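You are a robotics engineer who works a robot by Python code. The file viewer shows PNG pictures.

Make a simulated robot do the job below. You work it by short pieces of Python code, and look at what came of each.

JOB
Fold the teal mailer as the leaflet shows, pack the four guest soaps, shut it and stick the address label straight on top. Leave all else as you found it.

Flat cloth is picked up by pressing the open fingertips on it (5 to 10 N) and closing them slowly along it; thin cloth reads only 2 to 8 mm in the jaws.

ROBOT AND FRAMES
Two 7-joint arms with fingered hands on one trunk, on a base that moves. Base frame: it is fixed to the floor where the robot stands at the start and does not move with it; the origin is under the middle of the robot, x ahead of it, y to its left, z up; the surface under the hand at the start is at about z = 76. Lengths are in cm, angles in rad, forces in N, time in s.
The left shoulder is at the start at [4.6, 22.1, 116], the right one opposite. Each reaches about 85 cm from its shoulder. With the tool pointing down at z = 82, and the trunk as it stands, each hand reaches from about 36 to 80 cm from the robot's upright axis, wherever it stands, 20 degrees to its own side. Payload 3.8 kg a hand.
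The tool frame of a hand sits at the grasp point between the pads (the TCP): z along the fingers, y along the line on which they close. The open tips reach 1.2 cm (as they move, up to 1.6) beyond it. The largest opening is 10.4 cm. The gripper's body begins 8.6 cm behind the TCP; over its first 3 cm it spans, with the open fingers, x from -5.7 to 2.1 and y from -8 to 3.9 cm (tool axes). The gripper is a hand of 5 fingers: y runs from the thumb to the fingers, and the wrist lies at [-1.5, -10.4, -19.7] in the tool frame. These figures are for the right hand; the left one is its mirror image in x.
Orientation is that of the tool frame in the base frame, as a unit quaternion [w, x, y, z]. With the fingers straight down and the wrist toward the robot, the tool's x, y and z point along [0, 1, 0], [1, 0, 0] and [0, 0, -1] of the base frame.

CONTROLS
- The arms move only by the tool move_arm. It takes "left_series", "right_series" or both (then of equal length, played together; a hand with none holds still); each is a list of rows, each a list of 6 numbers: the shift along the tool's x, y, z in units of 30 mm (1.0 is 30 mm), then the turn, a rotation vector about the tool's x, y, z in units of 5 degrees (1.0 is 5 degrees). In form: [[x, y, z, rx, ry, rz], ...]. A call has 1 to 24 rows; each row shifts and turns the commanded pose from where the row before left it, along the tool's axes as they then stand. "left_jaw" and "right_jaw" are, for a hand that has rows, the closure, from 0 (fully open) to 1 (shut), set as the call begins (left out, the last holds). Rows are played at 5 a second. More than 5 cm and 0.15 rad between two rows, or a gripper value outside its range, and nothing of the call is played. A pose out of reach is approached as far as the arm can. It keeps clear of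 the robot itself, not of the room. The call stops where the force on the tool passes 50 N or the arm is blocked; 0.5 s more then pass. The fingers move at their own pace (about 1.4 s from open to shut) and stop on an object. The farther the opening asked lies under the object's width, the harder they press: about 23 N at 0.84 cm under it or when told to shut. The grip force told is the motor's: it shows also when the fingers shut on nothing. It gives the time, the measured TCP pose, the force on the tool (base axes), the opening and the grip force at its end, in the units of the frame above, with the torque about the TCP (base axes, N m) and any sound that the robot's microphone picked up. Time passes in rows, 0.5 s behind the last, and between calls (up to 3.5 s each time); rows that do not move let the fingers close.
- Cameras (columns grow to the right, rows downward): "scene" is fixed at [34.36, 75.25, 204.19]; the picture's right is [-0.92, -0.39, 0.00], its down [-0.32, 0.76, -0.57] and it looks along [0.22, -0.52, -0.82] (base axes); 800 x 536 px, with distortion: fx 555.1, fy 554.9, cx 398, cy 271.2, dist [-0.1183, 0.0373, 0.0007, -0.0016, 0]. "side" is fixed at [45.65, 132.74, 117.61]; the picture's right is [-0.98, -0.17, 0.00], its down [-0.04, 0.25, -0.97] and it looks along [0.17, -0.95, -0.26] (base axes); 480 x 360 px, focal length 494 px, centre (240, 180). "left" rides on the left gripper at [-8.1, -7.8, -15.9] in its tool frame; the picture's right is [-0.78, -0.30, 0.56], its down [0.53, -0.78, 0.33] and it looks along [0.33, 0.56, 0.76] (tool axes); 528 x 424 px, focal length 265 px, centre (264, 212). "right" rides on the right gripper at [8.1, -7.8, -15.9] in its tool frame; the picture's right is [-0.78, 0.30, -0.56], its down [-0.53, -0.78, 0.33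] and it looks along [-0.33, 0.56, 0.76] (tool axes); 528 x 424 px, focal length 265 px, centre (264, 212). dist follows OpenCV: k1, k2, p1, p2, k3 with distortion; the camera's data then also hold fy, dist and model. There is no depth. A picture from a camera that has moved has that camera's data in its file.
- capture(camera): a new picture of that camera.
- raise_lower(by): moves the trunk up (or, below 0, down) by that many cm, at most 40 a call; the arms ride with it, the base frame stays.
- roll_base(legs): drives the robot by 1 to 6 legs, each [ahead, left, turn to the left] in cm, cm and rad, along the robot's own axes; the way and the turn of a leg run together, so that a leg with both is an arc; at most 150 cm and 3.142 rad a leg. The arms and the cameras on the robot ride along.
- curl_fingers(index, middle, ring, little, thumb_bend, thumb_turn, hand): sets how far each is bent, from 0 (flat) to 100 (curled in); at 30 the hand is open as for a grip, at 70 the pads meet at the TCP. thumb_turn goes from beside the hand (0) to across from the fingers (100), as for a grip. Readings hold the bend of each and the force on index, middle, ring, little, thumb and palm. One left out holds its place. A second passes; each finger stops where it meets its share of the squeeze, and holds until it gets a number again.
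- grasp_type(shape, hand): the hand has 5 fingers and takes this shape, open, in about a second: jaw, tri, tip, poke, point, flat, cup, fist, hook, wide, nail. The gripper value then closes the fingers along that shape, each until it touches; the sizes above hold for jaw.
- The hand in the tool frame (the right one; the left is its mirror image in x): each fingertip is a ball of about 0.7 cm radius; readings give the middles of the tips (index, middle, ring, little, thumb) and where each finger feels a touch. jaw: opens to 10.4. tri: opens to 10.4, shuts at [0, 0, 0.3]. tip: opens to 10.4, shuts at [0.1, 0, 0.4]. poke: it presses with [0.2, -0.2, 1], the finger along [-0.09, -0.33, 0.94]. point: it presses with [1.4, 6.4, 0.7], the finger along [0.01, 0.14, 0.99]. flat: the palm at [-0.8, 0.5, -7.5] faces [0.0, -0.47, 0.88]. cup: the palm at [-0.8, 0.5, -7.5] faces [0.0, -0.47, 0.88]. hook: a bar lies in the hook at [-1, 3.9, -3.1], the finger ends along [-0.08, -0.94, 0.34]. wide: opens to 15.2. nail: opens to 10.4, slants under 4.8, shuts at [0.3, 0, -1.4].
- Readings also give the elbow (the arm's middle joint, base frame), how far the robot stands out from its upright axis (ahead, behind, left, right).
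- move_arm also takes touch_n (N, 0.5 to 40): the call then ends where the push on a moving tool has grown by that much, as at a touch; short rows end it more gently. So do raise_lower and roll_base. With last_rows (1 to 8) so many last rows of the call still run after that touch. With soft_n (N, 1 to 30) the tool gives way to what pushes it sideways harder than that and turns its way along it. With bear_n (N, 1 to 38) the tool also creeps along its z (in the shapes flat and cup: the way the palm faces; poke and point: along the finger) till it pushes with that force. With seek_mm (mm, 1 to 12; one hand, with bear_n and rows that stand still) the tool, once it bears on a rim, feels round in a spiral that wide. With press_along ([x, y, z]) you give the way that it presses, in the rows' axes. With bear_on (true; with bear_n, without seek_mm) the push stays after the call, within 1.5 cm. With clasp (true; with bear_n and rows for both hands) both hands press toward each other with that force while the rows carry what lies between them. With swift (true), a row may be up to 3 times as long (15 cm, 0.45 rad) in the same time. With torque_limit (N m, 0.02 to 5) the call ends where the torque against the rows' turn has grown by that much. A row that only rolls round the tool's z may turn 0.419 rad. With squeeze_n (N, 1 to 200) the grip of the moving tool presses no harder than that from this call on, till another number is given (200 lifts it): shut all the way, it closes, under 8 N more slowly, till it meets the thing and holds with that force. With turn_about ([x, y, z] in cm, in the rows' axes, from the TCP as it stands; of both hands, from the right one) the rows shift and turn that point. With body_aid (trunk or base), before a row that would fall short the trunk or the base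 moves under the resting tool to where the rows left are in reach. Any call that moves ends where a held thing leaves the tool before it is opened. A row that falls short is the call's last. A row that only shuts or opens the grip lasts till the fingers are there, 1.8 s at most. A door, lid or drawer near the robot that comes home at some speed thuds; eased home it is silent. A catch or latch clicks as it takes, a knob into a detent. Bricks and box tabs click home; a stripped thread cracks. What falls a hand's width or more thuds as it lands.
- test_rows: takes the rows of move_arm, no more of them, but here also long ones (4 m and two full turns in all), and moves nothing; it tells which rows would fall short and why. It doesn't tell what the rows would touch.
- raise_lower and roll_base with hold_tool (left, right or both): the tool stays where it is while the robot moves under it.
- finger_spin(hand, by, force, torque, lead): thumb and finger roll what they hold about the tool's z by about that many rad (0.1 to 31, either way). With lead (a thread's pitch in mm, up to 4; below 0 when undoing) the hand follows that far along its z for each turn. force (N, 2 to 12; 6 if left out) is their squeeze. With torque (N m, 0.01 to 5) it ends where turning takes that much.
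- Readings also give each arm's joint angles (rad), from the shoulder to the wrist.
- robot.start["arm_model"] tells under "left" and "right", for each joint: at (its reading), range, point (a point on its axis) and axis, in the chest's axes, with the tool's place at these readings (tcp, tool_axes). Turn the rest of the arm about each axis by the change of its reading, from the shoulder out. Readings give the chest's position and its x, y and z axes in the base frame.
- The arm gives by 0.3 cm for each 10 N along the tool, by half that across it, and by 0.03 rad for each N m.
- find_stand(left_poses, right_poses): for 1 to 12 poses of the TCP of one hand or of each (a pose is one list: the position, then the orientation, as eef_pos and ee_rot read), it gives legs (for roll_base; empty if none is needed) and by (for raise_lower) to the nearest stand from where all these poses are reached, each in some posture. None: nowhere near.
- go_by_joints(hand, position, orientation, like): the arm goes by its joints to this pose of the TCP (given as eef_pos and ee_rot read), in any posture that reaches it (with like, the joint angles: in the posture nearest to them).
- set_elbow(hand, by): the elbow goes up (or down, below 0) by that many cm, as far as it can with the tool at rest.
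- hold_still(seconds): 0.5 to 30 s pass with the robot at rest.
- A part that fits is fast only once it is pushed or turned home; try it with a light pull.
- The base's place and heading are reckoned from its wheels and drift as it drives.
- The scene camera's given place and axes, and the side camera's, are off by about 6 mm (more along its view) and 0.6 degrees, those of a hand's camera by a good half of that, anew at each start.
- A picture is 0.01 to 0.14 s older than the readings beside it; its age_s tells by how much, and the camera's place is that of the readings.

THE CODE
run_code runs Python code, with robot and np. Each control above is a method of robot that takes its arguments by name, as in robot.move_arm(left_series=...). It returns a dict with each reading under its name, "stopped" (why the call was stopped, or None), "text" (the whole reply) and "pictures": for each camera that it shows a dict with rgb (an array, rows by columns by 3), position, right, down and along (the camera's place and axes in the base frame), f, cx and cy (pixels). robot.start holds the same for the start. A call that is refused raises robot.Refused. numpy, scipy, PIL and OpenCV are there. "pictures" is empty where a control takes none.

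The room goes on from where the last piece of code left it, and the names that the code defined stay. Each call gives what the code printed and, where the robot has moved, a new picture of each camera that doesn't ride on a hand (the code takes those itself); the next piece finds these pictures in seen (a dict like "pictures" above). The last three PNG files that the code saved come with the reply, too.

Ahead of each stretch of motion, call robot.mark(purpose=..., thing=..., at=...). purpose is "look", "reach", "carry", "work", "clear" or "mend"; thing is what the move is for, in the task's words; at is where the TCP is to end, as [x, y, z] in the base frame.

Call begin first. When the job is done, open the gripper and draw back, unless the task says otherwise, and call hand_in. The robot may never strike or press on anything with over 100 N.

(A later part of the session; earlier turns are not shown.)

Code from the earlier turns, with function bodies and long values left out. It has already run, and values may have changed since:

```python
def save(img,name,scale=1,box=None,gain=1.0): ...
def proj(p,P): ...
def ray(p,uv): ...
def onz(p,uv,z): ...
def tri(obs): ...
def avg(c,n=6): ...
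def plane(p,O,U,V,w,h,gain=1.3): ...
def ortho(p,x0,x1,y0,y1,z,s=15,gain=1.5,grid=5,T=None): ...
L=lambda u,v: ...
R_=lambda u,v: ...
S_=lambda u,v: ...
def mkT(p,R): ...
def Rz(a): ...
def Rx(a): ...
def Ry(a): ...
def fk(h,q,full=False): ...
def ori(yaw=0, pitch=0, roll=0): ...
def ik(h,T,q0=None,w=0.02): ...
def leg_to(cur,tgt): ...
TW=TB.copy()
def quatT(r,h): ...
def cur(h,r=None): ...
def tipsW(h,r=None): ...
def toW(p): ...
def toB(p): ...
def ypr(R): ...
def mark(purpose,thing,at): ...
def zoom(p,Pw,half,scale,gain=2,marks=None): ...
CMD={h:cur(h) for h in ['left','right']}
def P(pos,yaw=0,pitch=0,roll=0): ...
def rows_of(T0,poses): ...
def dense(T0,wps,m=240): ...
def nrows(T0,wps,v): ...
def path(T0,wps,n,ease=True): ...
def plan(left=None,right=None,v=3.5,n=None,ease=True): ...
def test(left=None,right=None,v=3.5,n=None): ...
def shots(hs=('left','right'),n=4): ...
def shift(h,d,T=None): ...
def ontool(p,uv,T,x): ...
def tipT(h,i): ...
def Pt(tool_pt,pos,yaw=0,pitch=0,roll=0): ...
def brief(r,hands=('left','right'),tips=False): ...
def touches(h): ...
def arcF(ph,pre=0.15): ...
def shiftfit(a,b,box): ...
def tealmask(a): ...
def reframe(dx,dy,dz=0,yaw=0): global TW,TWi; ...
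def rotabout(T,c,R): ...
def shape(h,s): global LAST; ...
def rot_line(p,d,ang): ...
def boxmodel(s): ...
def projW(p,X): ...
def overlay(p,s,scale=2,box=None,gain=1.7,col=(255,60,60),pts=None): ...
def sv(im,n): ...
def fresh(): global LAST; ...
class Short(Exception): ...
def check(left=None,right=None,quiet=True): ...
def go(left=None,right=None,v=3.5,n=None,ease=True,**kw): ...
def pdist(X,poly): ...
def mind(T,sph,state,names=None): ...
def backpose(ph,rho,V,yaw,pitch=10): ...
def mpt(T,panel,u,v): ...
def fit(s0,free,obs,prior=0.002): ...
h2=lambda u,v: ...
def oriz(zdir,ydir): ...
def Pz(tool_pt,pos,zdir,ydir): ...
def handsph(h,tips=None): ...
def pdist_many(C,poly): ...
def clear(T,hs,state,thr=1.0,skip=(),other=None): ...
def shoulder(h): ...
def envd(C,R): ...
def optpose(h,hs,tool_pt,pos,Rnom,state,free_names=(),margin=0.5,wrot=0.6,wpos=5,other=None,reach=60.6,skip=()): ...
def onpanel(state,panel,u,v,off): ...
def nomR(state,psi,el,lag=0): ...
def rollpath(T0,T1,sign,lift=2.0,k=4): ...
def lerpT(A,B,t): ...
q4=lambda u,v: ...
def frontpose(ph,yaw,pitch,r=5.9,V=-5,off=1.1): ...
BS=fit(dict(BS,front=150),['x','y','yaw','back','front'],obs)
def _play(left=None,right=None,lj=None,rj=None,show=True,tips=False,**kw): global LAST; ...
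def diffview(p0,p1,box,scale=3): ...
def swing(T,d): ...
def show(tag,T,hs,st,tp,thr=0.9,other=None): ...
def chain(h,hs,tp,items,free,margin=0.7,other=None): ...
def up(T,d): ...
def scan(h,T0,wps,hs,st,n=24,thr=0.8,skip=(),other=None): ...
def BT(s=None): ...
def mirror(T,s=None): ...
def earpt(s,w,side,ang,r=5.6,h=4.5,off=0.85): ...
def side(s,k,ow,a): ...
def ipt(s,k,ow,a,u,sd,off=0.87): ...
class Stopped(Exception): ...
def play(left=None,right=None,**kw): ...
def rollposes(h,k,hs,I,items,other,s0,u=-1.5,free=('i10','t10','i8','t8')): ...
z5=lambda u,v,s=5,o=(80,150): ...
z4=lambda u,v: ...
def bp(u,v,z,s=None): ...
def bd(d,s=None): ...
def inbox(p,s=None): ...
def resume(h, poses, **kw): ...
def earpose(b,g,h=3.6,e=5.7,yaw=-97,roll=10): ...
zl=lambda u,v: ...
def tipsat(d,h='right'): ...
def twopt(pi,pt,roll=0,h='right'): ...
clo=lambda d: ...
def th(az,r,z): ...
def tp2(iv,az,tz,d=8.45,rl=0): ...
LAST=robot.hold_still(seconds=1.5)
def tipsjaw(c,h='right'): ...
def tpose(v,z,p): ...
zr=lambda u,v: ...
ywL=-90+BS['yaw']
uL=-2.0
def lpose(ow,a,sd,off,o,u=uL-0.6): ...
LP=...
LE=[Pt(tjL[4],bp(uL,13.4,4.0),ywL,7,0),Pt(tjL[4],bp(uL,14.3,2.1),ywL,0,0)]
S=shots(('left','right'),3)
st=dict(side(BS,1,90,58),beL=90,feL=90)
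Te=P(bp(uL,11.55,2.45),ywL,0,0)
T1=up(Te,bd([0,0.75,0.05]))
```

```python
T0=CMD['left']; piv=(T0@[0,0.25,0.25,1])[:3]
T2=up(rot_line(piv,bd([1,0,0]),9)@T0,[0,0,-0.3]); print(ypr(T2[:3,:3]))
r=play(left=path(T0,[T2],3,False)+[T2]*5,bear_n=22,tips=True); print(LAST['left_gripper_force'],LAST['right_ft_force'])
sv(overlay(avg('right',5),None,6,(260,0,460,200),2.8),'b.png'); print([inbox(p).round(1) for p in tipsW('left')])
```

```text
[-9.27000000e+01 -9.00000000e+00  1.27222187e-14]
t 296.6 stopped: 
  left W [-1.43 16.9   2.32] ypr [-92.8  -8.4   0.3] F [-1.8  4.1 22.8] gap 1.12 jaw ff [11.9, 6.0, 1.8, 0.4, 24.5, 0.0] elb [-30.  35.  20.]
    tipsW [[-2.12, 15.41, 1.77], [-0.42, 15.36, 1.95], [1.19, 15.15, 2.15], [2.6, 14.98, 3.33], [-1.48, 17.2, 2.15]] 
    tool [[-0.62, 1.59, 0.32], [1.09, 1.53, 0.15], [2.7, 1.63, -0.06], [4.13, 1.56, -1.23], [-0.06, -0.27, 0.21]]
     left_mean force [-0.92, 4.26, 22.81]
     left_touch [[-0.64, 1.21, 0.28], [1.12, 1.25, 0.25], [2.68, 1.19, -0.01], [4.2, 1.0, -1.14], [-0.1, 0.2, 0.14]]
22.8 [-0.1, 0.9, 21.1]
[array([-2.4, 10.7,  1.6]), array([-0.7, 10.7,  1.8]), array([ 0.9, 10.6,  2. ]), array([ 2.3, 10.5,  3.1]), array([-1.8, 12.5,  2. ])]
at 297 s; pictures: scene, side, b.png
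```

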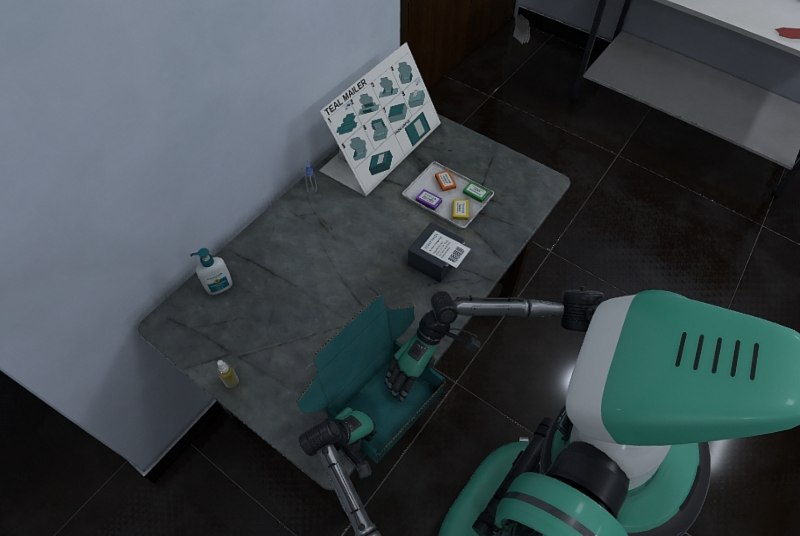

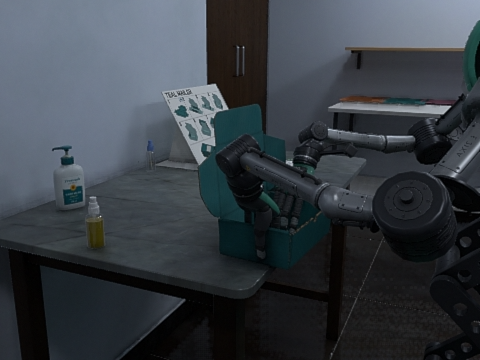

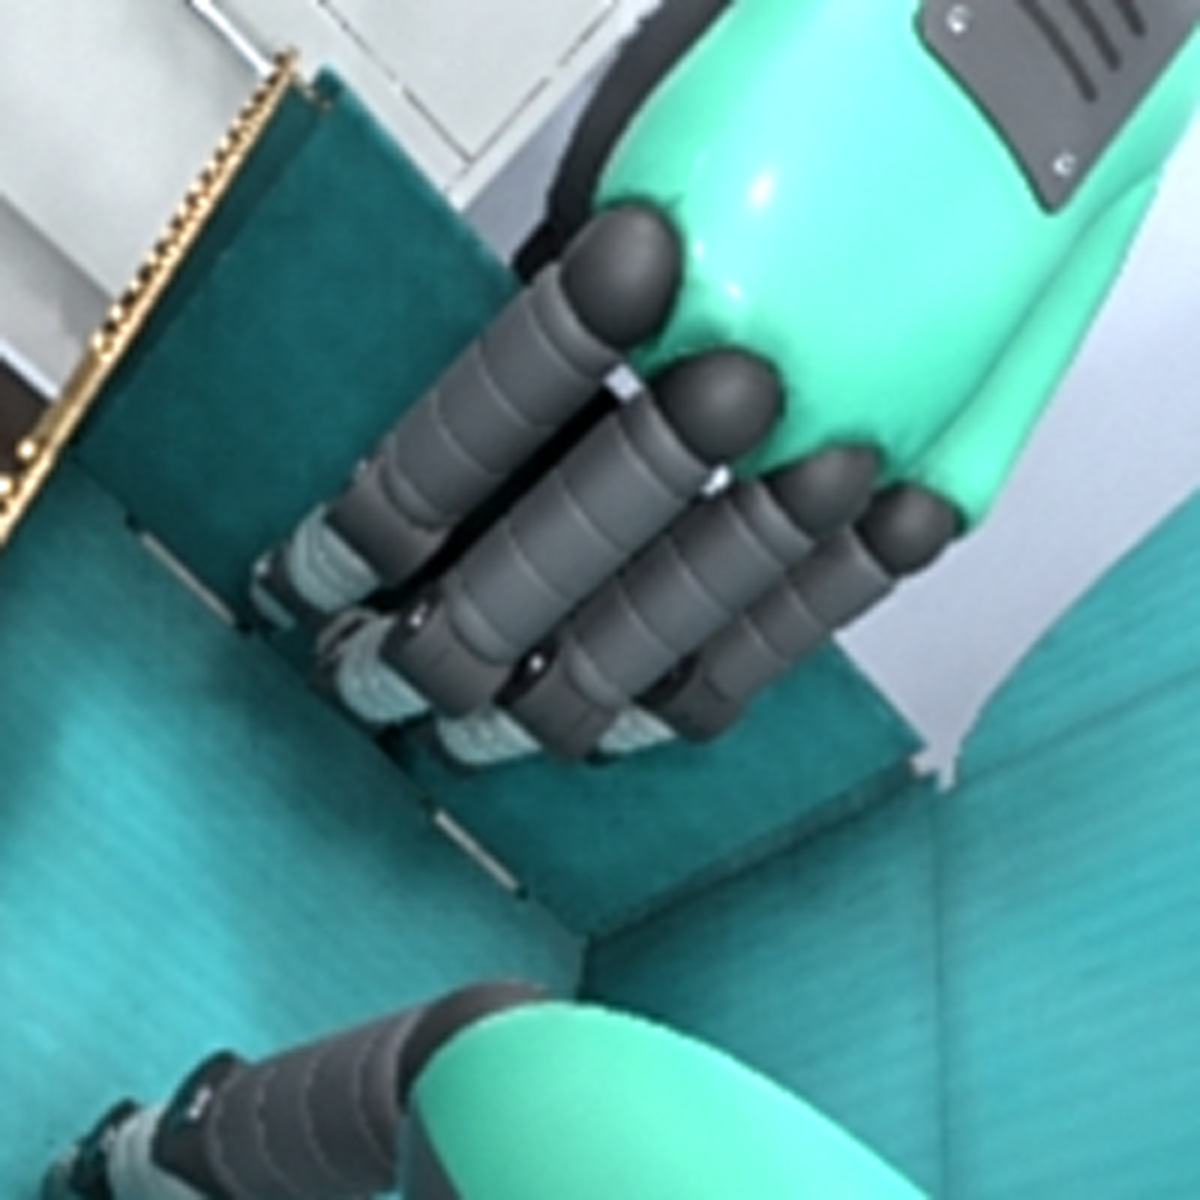

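```python
T0=CMD['left']; piv=(T0@[0,0.25,0.2,1])[:3]
T2=up(rot_line(piv,bd([1,0,0]),8)@T0,bd([0,0.2,0]))
r=play(left=path(T0,[T2],3,False)+[T2]*4,bear_n=30,tips=True); print(LAST['left_gripper_force'],LAST['right_ft_force'])
sv(overlay(avg('right',5),None,6,(260,0,460,200),2.8),'b.png'); print([inbox(p).round(1) for p in tipsW('left')])
```

```text
(left off plan by 0.51)
t 301.0 stopped: 
  left W [-1.41 16.89  2.17] ypr [-92.9 -15.7   0.6] F [-2.2 -1.9 29.9] gap 1.19 jaw ff [16.3, 7.6, 1.5, 0.1, 23.5, 0.1] elb [-30.  35.  20.]
    tipsW [[-2.08, 15.56, 1.52], [-0.39, 15.4, 1.62], [1.26, 15.18, 1.9], [2.67, 14.9, 2.98], [-1.45, 17.21, 2.04]] 
    tool [[-0.61, 1.48, 0.25], [1.09, 1.53, 0.15], [2.75, 1.6, -0.14], [4.18, 1.51, -1.22], [-0.06, -0.27, 0.21]]
     left_mean force [-2.64, -0.57, 30.11]
     left_touch [[-0.65, 1.06, 0.3], [1.18, 1.11, 0.52], [2.74, 1.09, 0.0], None, [-0.13, 0.1, 0.12]]
  | heard: click, click
22.6 [2.4, 1.9, 21.9]
[array([-2.4, 10.8,  1.3]), array([-0.7, 10.7,  1.4]), array([ 1. , 10.6,  1.7]), array([ 2.4, 10.4,  2.8]), array([-1.8, 12.5,  1.8])]
at 302 s; pictures: scene, side, b.png
```

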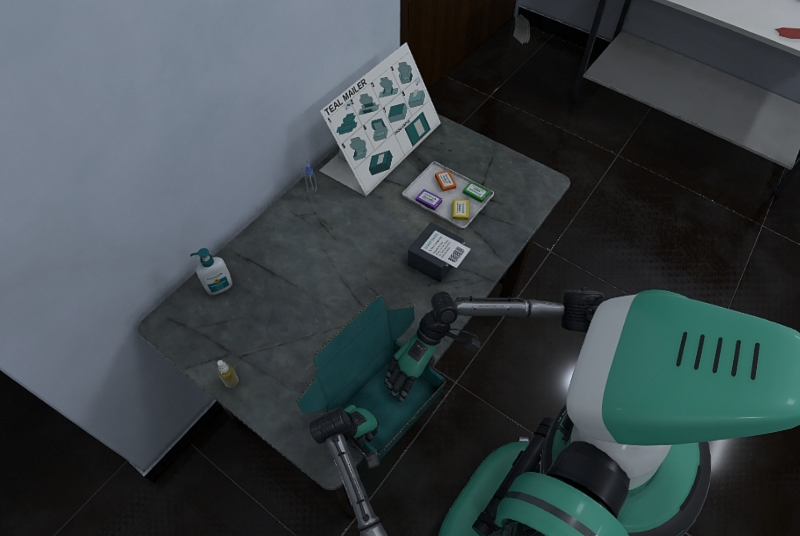

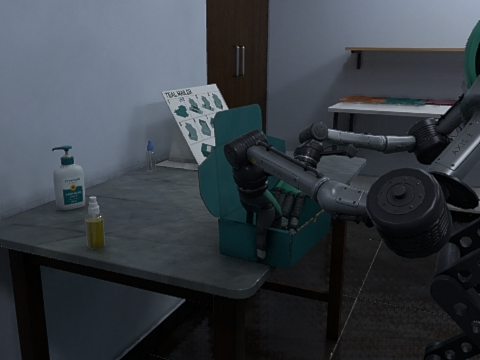

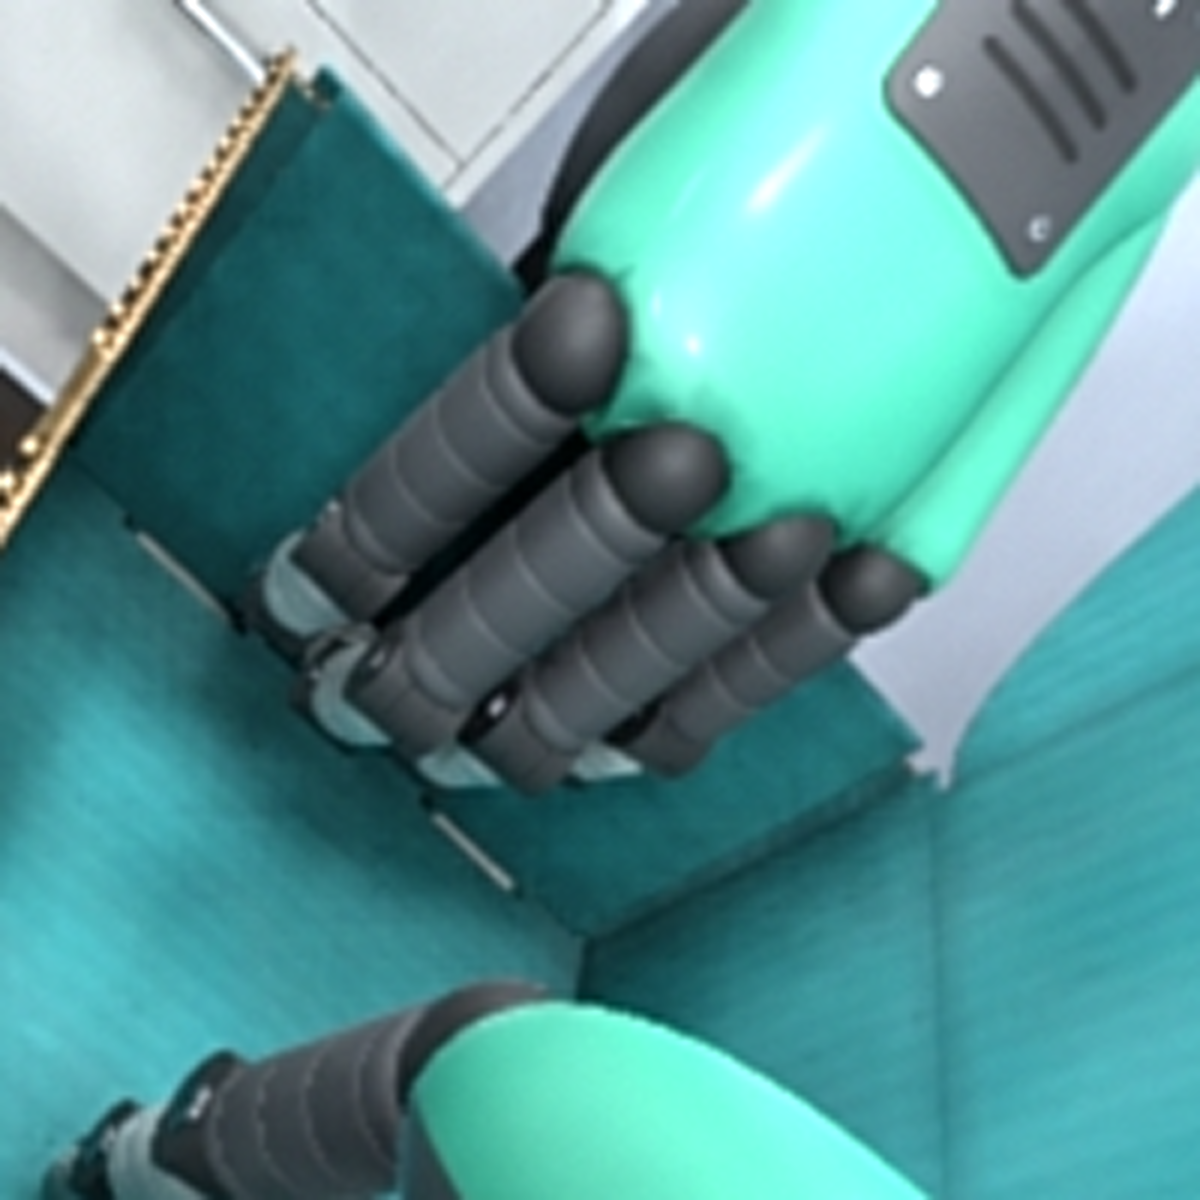

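```python
BS.update(owL=90,spL=90,iwL=90,feL=90,beL=90,back=85,front=84,x=-0.15,y=4.75,lid=0,duR=24)
B3=dict(BS,x=9.5,y=-13,yaw=15)
hsL=handsph('left'); hsR=handsph('right')
Lu=up(cur('left'),[0,0,0.28]); G=np.linalg.inv(BT(BS))@Lu
ss=np.r_[[0]*5,(1-np.cos(np.linspace(0,np.pi,15)[1:]))/2]
sts=[dict(BS,**{k:BS[k]+(B3[k]-BS[k])*s for k in ('x','y','yaw')}) for s in ss]
PL=[BT(s)@G for s in sts]; PL[0]=lerpT(CMD['left'],Lu,0.5)
CMD['right']=up(cur('right'),[0,0,-0.9])
Hv=P(bp(9.3,-3,33.5,B3),B3['yaw'],10,0)
c0=cur('right')
Rw=[up(c0,[0,0,4]),up(c0,[0,-0.5,9.5]),P([0,-11,19],65,4,0),P([6,-14,29],38,8,0),Hv]
PR=[up(c0,[0,0,0.5])]+path(up(c0,[0,0,0.5]),Rw,18)
for i,(a,b,s) in enumerate(zip(PR,PL,sts)):
    c=clear(a,hsR,s,1.2,other=(b,hsL))
    if c: print(i,a[:3,3].round(1),c)
print(check(left=PL,right=PR)); print(boxmodel(B3)[0]['floor'].round(1),boxmodel(B3)[0]['duR'].round(1))
sc=avg('scene',6)
sv(ortho(sc,5,45,-78,-28,2.0,s=20,T=TW,grid=5) if True else None,'a.png')
```

```text
0 [-1.8 -4.6  1.8] {'floor': 'm10 0.4', 'table': 'm10 0.6'}
True
[[  5.1 -26.3   0.2]
 [ -1.   -3.6   0.2]
 [ 13.9   0.3   0.2]
 [ 20.  -22.4   0.2]] [[ 20.3 -21.2   7.7]
 [ 20.1 -22.7   8.3]
 [ 20.  -24.6   9.8]
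 [ 19.9 -26.2  11.9]
 [ 19.9 -27.4  14.4]
 [ 20.3 -27.3  19.9]
 [ 21.5 -20.9  21.9]]
at 305 s; pictures: scene, side, a.png
```

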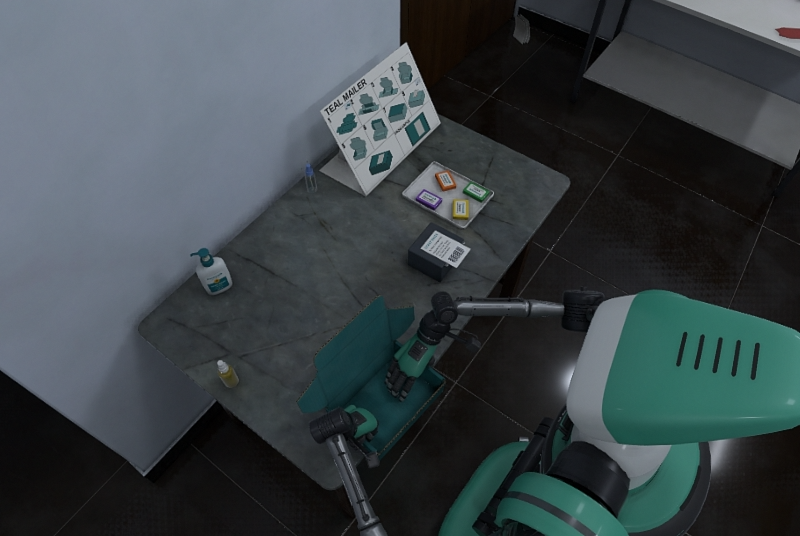

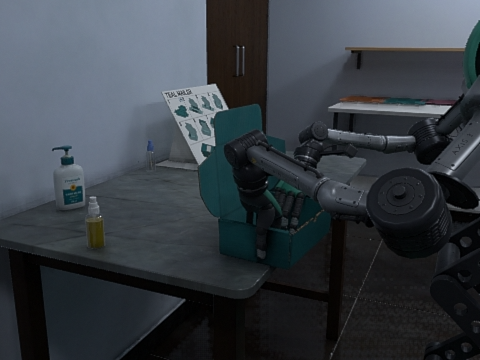

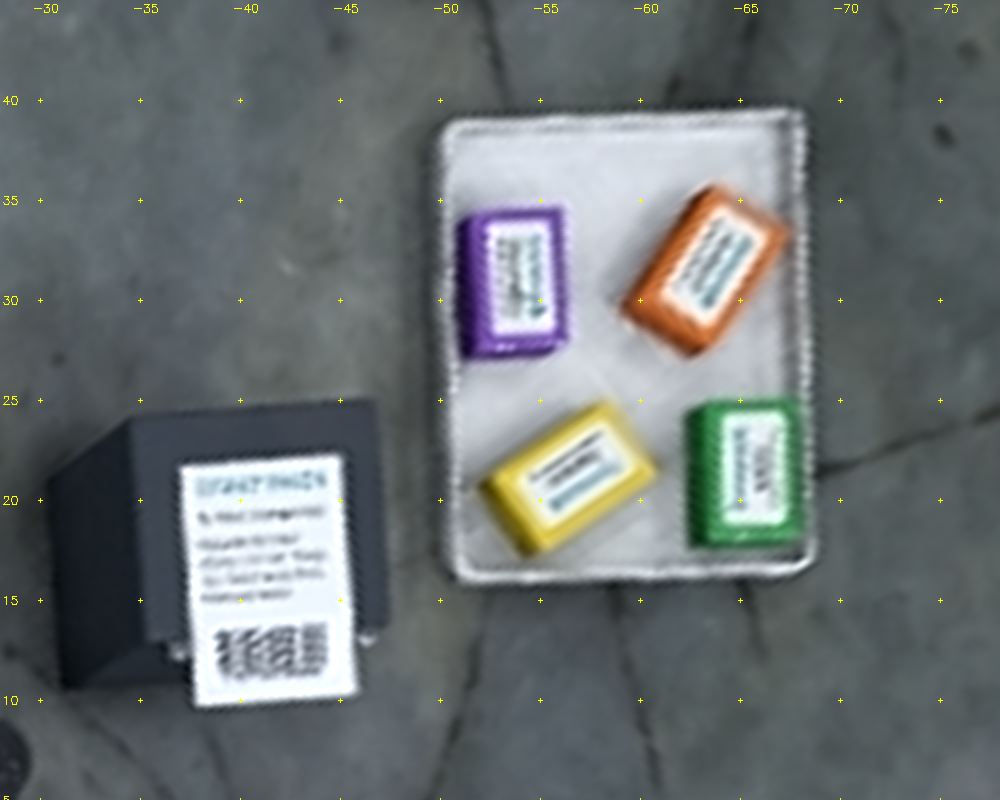

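```python
import inspect
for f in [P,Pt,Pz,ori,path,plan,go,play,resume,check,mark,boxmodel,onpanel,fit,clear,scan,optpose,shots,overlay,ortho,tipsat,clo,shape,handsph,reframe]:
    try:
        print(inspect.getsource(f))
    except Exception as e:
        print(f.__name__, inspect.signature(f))
print(BS); print(B3)
for i,(a,b) in enumerate(zip(PL,PR)):
    print(i,np.round(a[:3,3],2),np.round(ypr(a),1),np.round(b[:3,3],2),np.round(ypr(b),1))
```

```text
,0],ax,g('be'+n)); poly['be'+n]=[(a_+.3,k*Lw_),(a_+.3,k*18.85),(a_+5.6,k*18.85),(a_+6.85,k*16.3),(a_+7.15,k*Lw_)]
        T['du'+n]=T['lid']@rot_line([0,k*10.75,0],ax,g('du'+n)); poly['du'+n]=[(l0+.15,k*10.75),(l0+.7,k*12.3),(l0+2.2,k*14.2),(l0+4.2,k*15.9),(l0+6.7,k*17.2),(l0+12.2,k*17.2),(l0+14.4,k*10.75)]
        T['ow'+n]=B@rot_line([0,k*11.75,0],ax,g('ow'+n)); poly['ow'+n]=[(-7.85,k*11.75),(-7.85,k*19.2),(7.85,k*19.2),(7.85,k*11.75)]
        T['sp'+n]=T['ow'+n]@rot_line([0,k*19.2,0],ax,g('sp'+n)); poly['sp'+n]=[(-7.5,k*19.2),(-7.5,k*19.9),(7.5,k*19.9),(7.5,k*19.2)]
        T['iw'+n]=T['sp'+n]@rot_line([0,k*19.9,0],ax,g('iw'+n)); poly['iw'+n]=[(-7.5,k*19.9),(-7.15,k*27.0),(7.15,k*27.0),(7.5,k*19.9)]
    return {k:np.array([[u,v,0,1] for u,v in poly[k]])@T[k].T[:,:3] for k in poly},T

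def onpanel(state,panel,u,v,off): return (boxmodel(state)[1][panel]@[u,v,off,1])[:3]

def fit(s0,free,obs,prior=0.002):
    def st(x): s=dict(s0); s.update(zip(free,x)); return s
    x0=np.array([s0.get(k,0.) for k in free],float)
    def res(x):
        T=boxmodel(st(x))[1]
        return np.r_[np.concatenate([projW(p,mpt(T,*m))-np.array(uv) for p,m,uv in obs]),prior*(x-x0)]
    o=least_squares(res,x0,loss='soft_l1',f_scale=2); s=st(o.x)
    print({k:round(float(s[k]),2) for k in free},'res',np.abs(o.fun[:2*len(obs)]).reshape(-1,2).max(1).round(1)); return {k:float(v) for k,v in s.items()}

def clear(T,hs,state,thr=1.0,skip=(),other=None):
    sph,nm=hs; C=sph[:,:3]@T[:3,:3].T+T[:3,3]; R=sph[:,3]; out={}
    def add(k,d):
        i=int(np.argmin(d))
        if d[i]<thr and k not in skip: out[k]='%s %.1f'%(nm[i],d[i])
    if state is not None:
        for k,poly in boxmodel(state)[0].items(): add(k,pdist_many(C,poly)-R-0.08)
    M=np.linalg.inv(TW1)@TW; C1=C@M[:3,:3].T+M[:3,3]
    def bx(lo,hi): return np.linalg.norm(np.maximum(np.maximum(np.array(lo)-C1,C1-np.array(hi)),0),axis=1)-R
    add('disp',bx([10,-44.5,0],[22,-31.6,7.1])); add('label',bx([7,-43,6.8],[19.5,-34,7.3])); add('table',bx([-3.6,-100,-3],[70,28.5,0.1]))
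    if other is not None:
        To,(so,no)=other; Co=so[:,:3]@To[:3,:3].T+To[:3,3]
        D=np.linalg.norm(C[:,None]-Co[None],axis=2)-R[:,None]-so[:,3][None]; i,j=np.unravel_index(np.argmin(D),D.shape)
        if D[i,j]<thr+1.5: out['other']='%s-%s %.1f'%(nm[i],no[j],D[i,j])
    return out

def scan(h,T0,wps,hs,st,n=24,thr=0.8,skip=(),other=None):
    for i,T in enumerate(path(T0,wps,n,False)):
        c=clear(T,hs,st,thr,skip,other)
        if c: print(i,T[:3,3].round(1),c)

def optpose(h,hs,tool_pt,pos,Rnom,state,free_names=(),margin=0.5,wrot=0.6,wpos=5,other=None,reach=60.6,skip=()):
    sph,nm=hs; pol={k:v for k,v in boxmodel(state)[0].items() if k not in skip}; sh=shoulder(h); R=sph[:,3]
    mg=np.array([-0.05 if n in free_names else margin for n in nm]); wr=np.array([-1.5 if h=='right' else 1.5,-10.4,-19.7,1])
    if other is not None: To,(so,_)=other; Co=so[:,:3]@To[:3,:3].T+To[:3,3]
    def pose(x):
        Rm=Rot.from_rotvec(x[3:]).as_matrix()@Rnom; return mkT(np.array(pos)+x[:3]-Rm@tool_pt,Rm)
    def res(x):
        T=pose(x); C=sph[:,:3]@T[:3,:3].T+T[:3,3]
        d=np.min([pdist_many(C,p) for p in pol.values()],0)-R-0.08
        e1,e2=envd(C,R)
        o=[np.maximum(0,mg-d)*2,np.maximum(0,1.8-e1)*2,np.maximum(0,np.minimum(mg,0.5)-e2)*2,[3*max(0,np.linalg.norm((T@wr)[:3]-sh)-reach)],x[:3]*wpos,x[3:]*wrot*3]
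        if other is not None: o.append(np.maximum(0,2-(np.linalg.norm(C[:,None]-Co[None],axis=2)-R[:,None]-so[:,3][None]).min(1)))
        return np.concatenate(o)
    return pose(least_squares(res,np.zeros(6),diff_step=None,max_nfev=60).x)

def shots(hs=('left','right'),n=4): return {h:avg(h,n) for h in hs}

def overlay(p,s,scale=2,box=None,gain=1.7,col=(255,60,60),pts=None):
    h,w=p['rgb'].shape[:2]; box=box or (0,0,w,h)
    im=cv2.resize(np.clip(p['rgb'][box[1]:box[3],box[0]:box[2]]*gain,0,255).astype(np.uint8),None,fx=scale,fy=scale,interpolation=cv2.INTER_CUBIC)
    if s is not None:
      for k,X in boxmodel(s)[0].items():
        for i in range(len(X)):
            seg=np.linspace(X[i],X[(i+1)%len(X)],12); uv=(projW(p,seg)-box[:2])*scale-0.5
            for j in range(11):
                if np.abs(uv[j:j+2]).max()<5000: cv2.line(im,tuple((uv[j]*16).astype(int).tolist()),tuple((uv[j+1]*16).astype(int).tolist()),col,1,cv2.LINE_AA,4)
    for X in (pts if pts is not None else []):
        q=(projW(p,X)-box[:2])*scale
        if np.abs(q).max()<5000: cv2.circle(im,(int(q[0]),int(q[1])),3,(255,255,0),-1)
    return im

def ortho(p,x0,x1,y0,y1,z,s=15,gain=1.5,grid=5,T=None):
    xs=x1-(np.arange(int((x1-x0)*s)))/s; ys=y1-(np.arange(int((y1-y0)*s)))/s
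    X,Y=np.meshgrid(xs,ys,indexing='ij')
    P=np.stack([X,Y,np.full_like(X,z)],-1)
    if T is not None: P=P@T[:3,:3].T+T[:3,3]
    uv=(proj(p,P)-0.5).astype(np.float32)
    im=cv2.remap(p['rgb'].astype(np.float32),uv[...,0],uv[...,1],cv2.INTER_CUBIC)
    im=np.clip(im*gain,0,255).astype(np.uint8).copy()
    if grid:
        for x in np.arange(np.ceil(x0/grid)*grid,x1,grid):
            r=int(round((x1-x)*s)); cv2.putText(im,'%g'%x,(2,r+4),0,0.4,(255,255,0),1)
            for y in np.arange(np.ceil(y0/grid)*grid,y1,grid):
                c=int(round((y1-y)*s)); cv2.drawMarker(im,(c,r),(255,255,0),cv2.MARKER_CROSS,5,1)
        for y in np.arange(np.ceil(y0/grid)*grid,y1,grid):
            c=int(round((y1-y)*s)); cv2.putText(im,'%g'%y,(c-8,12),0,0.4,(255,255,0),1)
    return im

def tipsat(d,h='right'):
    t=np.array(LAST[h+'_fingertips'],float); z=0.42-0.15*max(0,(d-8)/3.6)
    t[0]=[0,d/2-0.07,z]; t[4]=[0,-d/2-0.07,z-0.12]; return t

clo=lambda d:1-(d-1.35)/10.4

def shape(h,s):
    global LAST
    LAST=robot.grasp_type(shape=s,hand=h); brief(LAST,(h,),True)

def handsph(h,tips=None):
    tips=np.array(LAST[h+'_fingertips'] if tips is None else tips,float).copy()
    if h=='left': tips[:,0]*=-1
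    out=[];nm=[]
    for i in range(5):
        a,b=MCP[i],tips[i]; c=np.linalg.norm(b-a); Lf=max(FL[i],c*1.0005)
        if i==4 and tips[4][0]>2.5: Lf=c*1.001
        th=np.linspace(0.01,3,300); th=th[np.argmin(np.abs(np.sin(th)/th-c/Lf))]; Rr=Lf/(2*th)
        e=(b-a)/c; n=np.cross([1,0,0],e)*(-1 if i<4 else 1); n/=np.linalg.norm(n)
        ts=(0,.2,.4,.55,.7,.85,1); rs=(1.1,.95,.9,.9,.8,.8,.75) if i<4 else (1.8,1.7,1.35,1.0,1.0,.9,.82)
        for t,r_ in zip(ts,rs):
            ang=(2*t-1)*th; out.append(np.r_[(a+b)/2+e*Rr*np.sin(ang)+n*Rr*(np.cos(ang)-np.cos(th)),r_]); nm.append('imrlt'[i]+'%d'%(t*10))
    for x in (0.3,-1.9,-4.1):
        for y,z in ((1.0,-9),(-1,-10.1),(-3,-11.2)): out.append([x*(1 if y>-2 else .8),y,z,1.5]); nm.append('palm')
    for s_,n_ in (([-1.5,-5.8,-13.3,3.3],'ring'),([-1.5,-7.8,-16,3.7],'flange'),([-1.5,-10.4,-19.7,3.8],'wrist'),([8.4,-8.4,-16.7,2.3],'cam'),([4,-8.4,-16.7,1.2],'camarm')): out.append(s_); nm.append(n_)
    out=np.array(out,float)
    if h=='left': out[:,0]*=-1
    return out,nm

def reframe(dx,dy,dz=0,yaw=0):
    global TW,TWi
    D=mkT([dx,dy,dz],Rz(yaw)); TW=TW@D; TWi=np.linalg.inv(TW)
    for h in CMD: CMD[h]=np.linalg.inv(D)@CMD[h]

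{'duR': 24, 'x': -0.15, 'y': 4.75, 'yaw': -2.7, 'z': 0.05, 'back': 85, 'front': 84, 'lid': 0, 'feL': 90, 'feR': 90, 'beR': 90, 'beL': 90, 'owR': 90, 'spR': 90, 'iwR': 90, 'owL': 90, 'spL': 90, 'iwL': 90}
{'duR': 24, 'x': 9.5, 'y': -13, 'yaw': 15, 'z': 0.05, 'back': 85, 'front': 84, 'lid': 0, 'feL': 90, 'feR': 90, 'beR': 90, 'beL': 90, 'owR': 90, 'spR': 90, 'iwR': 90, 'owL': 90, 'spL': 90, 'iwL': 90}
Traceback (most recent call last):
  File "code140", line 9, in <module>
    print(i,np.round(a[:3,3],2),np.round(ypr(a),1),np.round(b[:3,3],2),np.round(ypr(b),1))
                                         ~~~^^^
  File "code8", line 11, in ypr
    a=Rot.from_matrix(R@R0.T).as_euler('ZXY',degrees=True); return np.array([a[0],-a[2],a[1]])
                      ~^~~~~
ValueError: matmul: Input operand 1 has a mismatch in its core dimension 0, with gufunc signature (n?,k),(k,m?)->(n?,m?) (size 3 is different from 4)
at 305 s; pictures: none, as the robot has not moved
```

```python
for i,(a,b) in enumerate(zip(PL,PR)):
    print(i,np.round(a[:3,3],2),np.round(ypr(a[:3,:3]),1),np.round(b[:3,3],2),np.round(ypr(b[:3,:3]),1))
```

```text
0 [-1.38 16.92  1.86] [-92.9 -15.7   0.6] [-1.84 -4.6   1.75] [87.2  0.7 -0.6]
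1 [-1.41 16.89  2.45] [-92.9 -15.7   0.6] [-1.84 -4.6   2.82] [87.2  0.7 -0.6]
2 [-1.41 16.89  2.45] [-92.9 -15.7   0.6] [-1.84 -4.6   5.11] [87.2  0.7 -0.6]
3 [-1.41 16.89  2.45] [-92.9 -15.7   0.6] [-1.84 -4.76  8.15] [87.2  0.7 -0.6]
4 [-1.41 16.89  2.45] [-92.9 -15.7   0.6] [-1.84 -5.18 11.11] [86.4  0.8 -0.6]
5 [-1.34 16.66  2.45] [-92.6 -15.7   0.6] [-1.61 -6.38 13.44] [80.6  1.7 -0.5]
6 [-1.12 15.99  2.45] [-92.  -15.7   0.6] [-1.13 -8.25 15.53] [74.8  2.6 -0.4]
7 [-0.76 14.9   2.45] [-90.9 -15.7   0.6] [ -0.49 -10.09  17.54] [69.1  3.4 -0.2]
8 [-0.3  13.45  2.45] [-89.5 -15.7   0.6] [  0.22 -11.27  19.65] [63.3  4.2 -0.1]
9 [ 0.27 11.71  2.45] [-87.8 -15.7   0.6] [  1.13 -12.18  21.97] [57.5  5.1 -0.2]
10 [0.9  9.75 2.45] [-86.  -15.7   0.6] [  2.31 -13.    24.34] [51.8  6.  -0.2]
11 [1.56 7.68 2.45] [-84.  -15.7   0.6] [  3.71 -13.63  26.56] [46.   6.8 -0.2]
12 [2.23 5.59 2.45] [-82.  -15.7   0.6] [  5.33 -13.97  28.42] [40.2  7.7 -0.1]
13 [2.87 3.59 2.45] [-80.2 -15.7   0.6] [  7.42 -14.    29.97] [34.4  8.3 -0.1]
14 [3.45 1.79 2.45] [-78.5 -15.7   0.6] [ 10.14 -13.97  31.33] [28.9  8.8 -0.1]
15 [3.94 0.28 2.45] [-77.1 -15.7   0.6] [ 13.01 -13.89  32.37] [24.1  9.2 -0.1]
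16 [ 4.3  -0.87  2.45] [-76.  -15.7   0.6] [ 15.96 -13.74  33.14] [19.6  9.6 -0.1]
17 [ 4.53 -1.58  2.45] [-75.4 -15.7   0.6] [ 18.21 -13.58  33.55] [16.4  9.9 -0. ]
18 [ 4.61 -1.82  2.45] [-75.2 -15.7   0.6] [ 19.26 -13.49  33.7 ] [15. 10.  0.]
at 305 s; pictures: none, as the robot has not moved
```

```python
mark('carry','teal mailer',PL[-1][:3,3])
try:
    r=play(left=PL,right=PR)
except Stopped as e:
    print('STOP',e)
print(cur('left')[:3,3].round(2),cur('right')[:3,3].round(2))
```

```text
(left off plan by 0.69)
   (right off plan by 1.97)
t 309.9 stopped: 
  left W [ 4.68 -1.23  2.11] ypr [-75.2 -16.7   0.2] F [-3.6  8.3 18.6] gap 1.1 jaw ff [11.1, 4.6, 0.3, 0.0, 24.7, 0.0] elb [-22.  22.  20.]
     left_touch [[-0.66, 0.93, 0.29], [1.05, 1.05, 0.18], [2.72, 1.06, 0.13], None, [-0.12, 0.07, 0.09]]
  right W [ 20.24 -11.89  33.1 ] ypr [15.5  8.2 -2.9] F [-0.1 -0.1 -0.4] gap 9.56 jaw ff [0.1, 0.0, 0.0, 0.0, 0.1, 0.0] elb [-14. -32.  33.]
[ 4.68 -1.23  2.11] [ 20.24 -11.89  33.1 ]
at 310 s; pictures: scene, side
```

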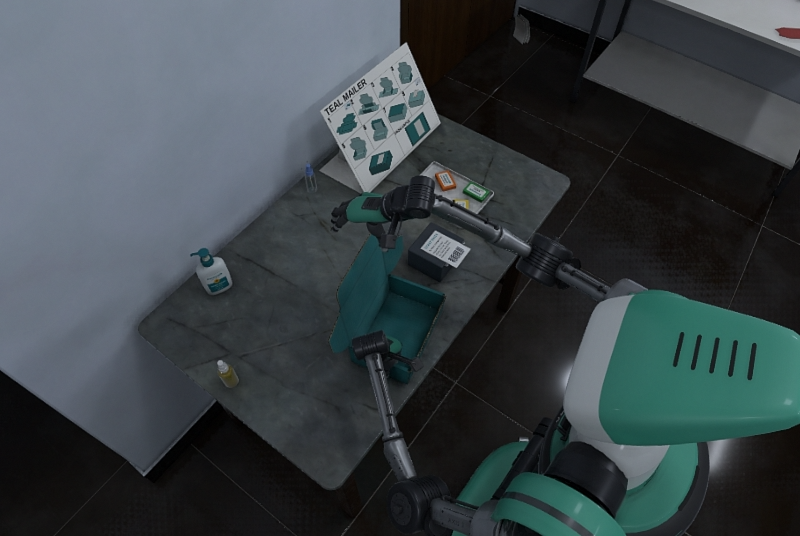

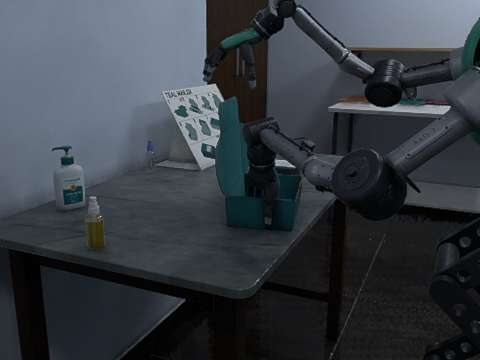

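```python
LAST=robot.hold_still(seconds=0.5); brief(LAST)
CMD['right']=cur('right')
BS=dict(B3)
S=shots(('left','right','scene','side'))
sv(overlay(S['right'],BS,2),'a.png'); sv(overlay(S['left'],BS,2),'b.png'); sv(overlay(S['scene'],BS,4,(300,190,500,400)),'c.png')
```

```text
t 312.5 stopped: 
  left W [ 4.68 -1.24  2.11] ypr [-75.2 -16.7   0.2] F [-3.6  7.2 17.7] gap 1.1 jaw ff [11.1, 4.6, 0.3, 0.0, 24.7, 0.0] elb [-22.  22.  20.]
     left_mean force [-1.52, 8.4, 18.27]
     left_touch [[-0.61, 1.01, 0.3], [1.11, 1.0, 0.44], [2.76, 0.97, 0.13], None, [-0.11, 0.09, 0.05]]
  right W [ 20.23 -11.88  33.11] ypr [15.5  8.2 -2.9] F [-0.1  0.2  0.1] gap 9.56 jaw ff [0.0, 0.0, 0.0, 0.0, 0.0, 0.1] elb [-14. -32.  33.]
     right_mean force [0.35, 0.18, -0.25]
at 315 s; pictures: scene, side, a.png, b.png, c.png
```

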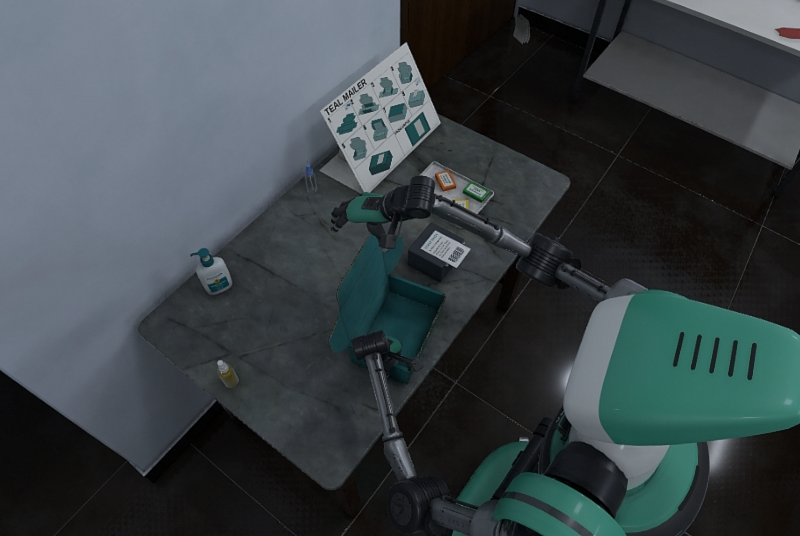

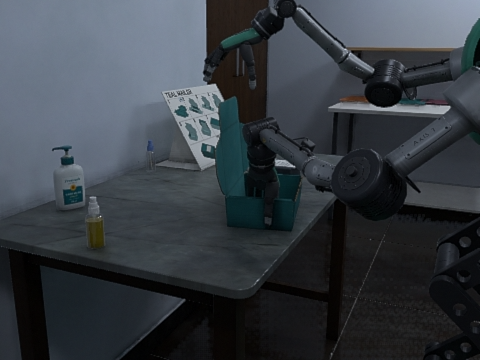

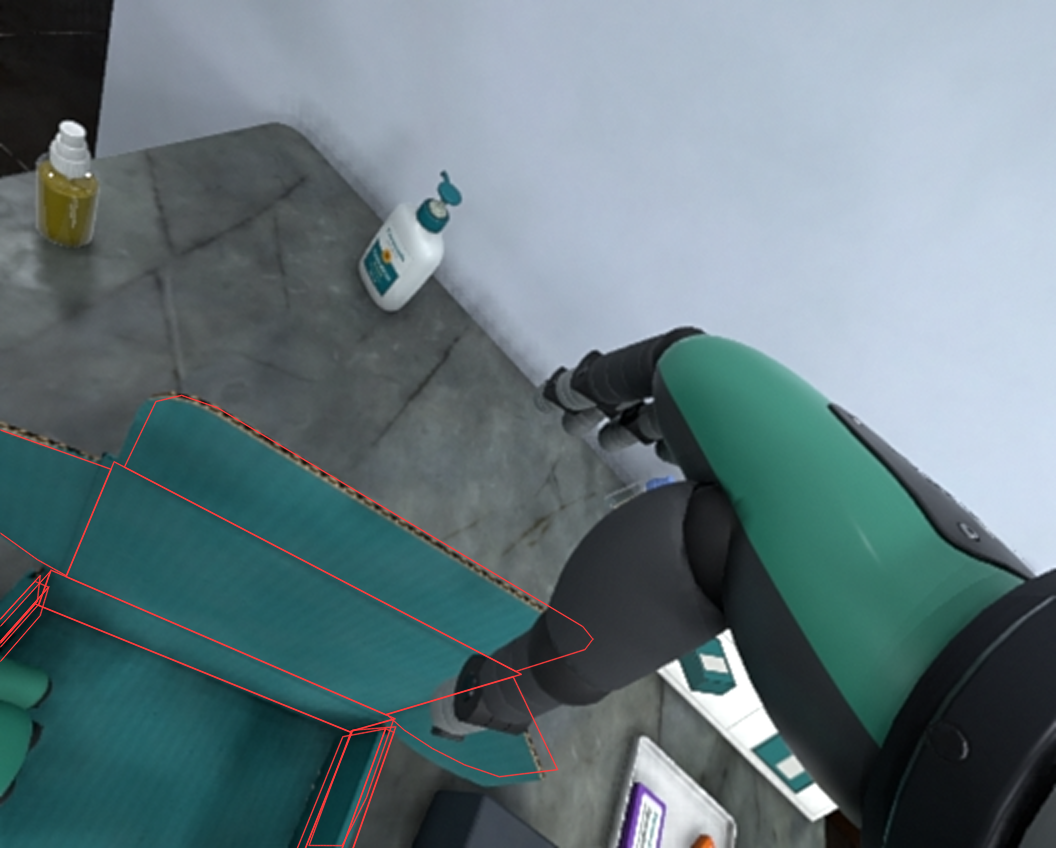

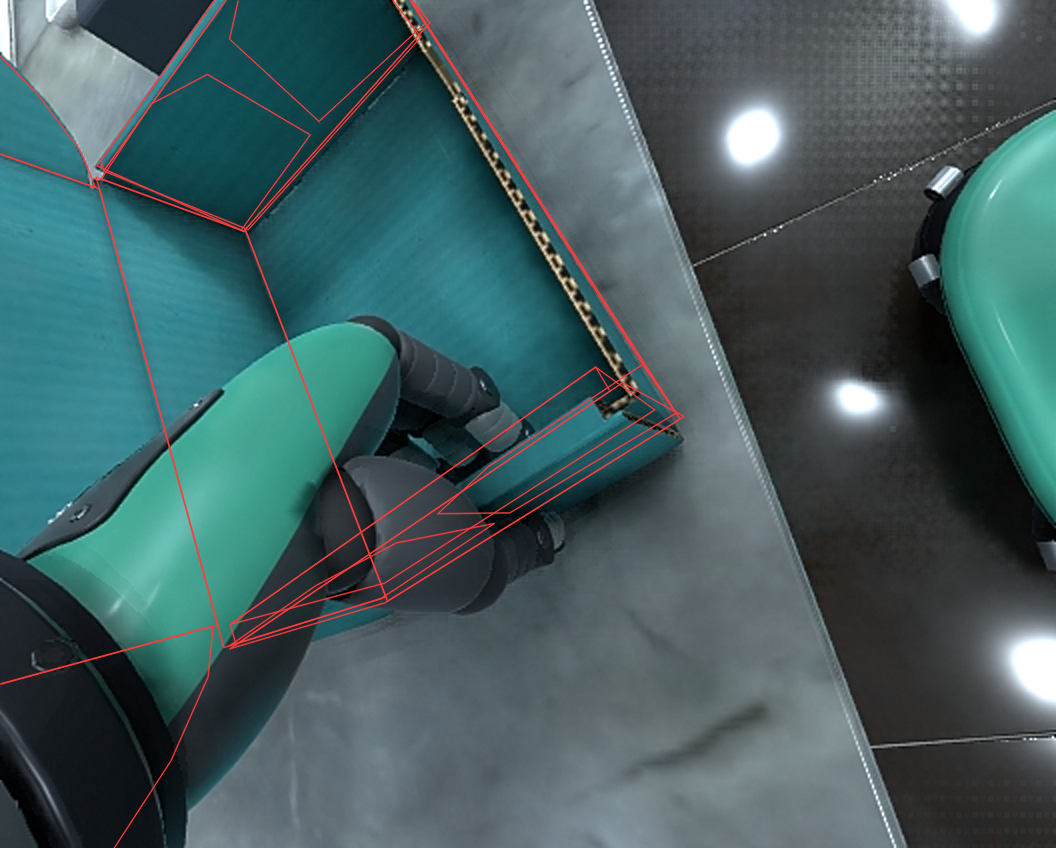

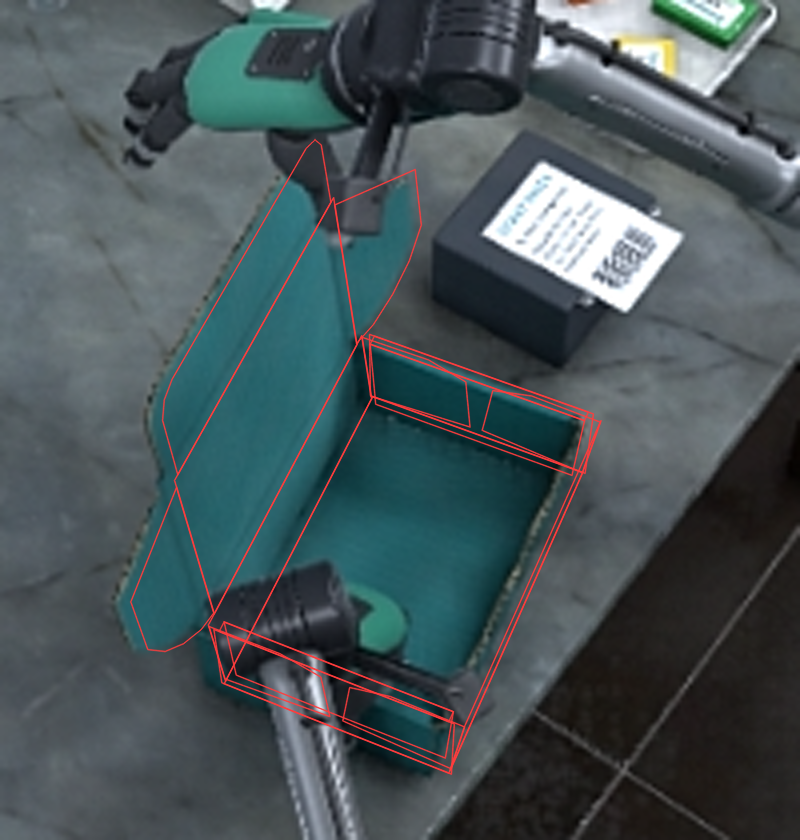

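```python
BS['y']+=0.6; BS['x']+=0.07
sv(overlay(S['right'],None,3,(0,180,330,424),gain=2.2),'a.png'); sv(overlay(S['right'],BS,3,(0,180,330,424),gain=2.2),'b.png'); sv(overlay(S['left'],BS,3,(0,0,380,340),gain=1.8),'c.png')
```

```text
at 315 s; pictures: a.png, b.png, c.png
```

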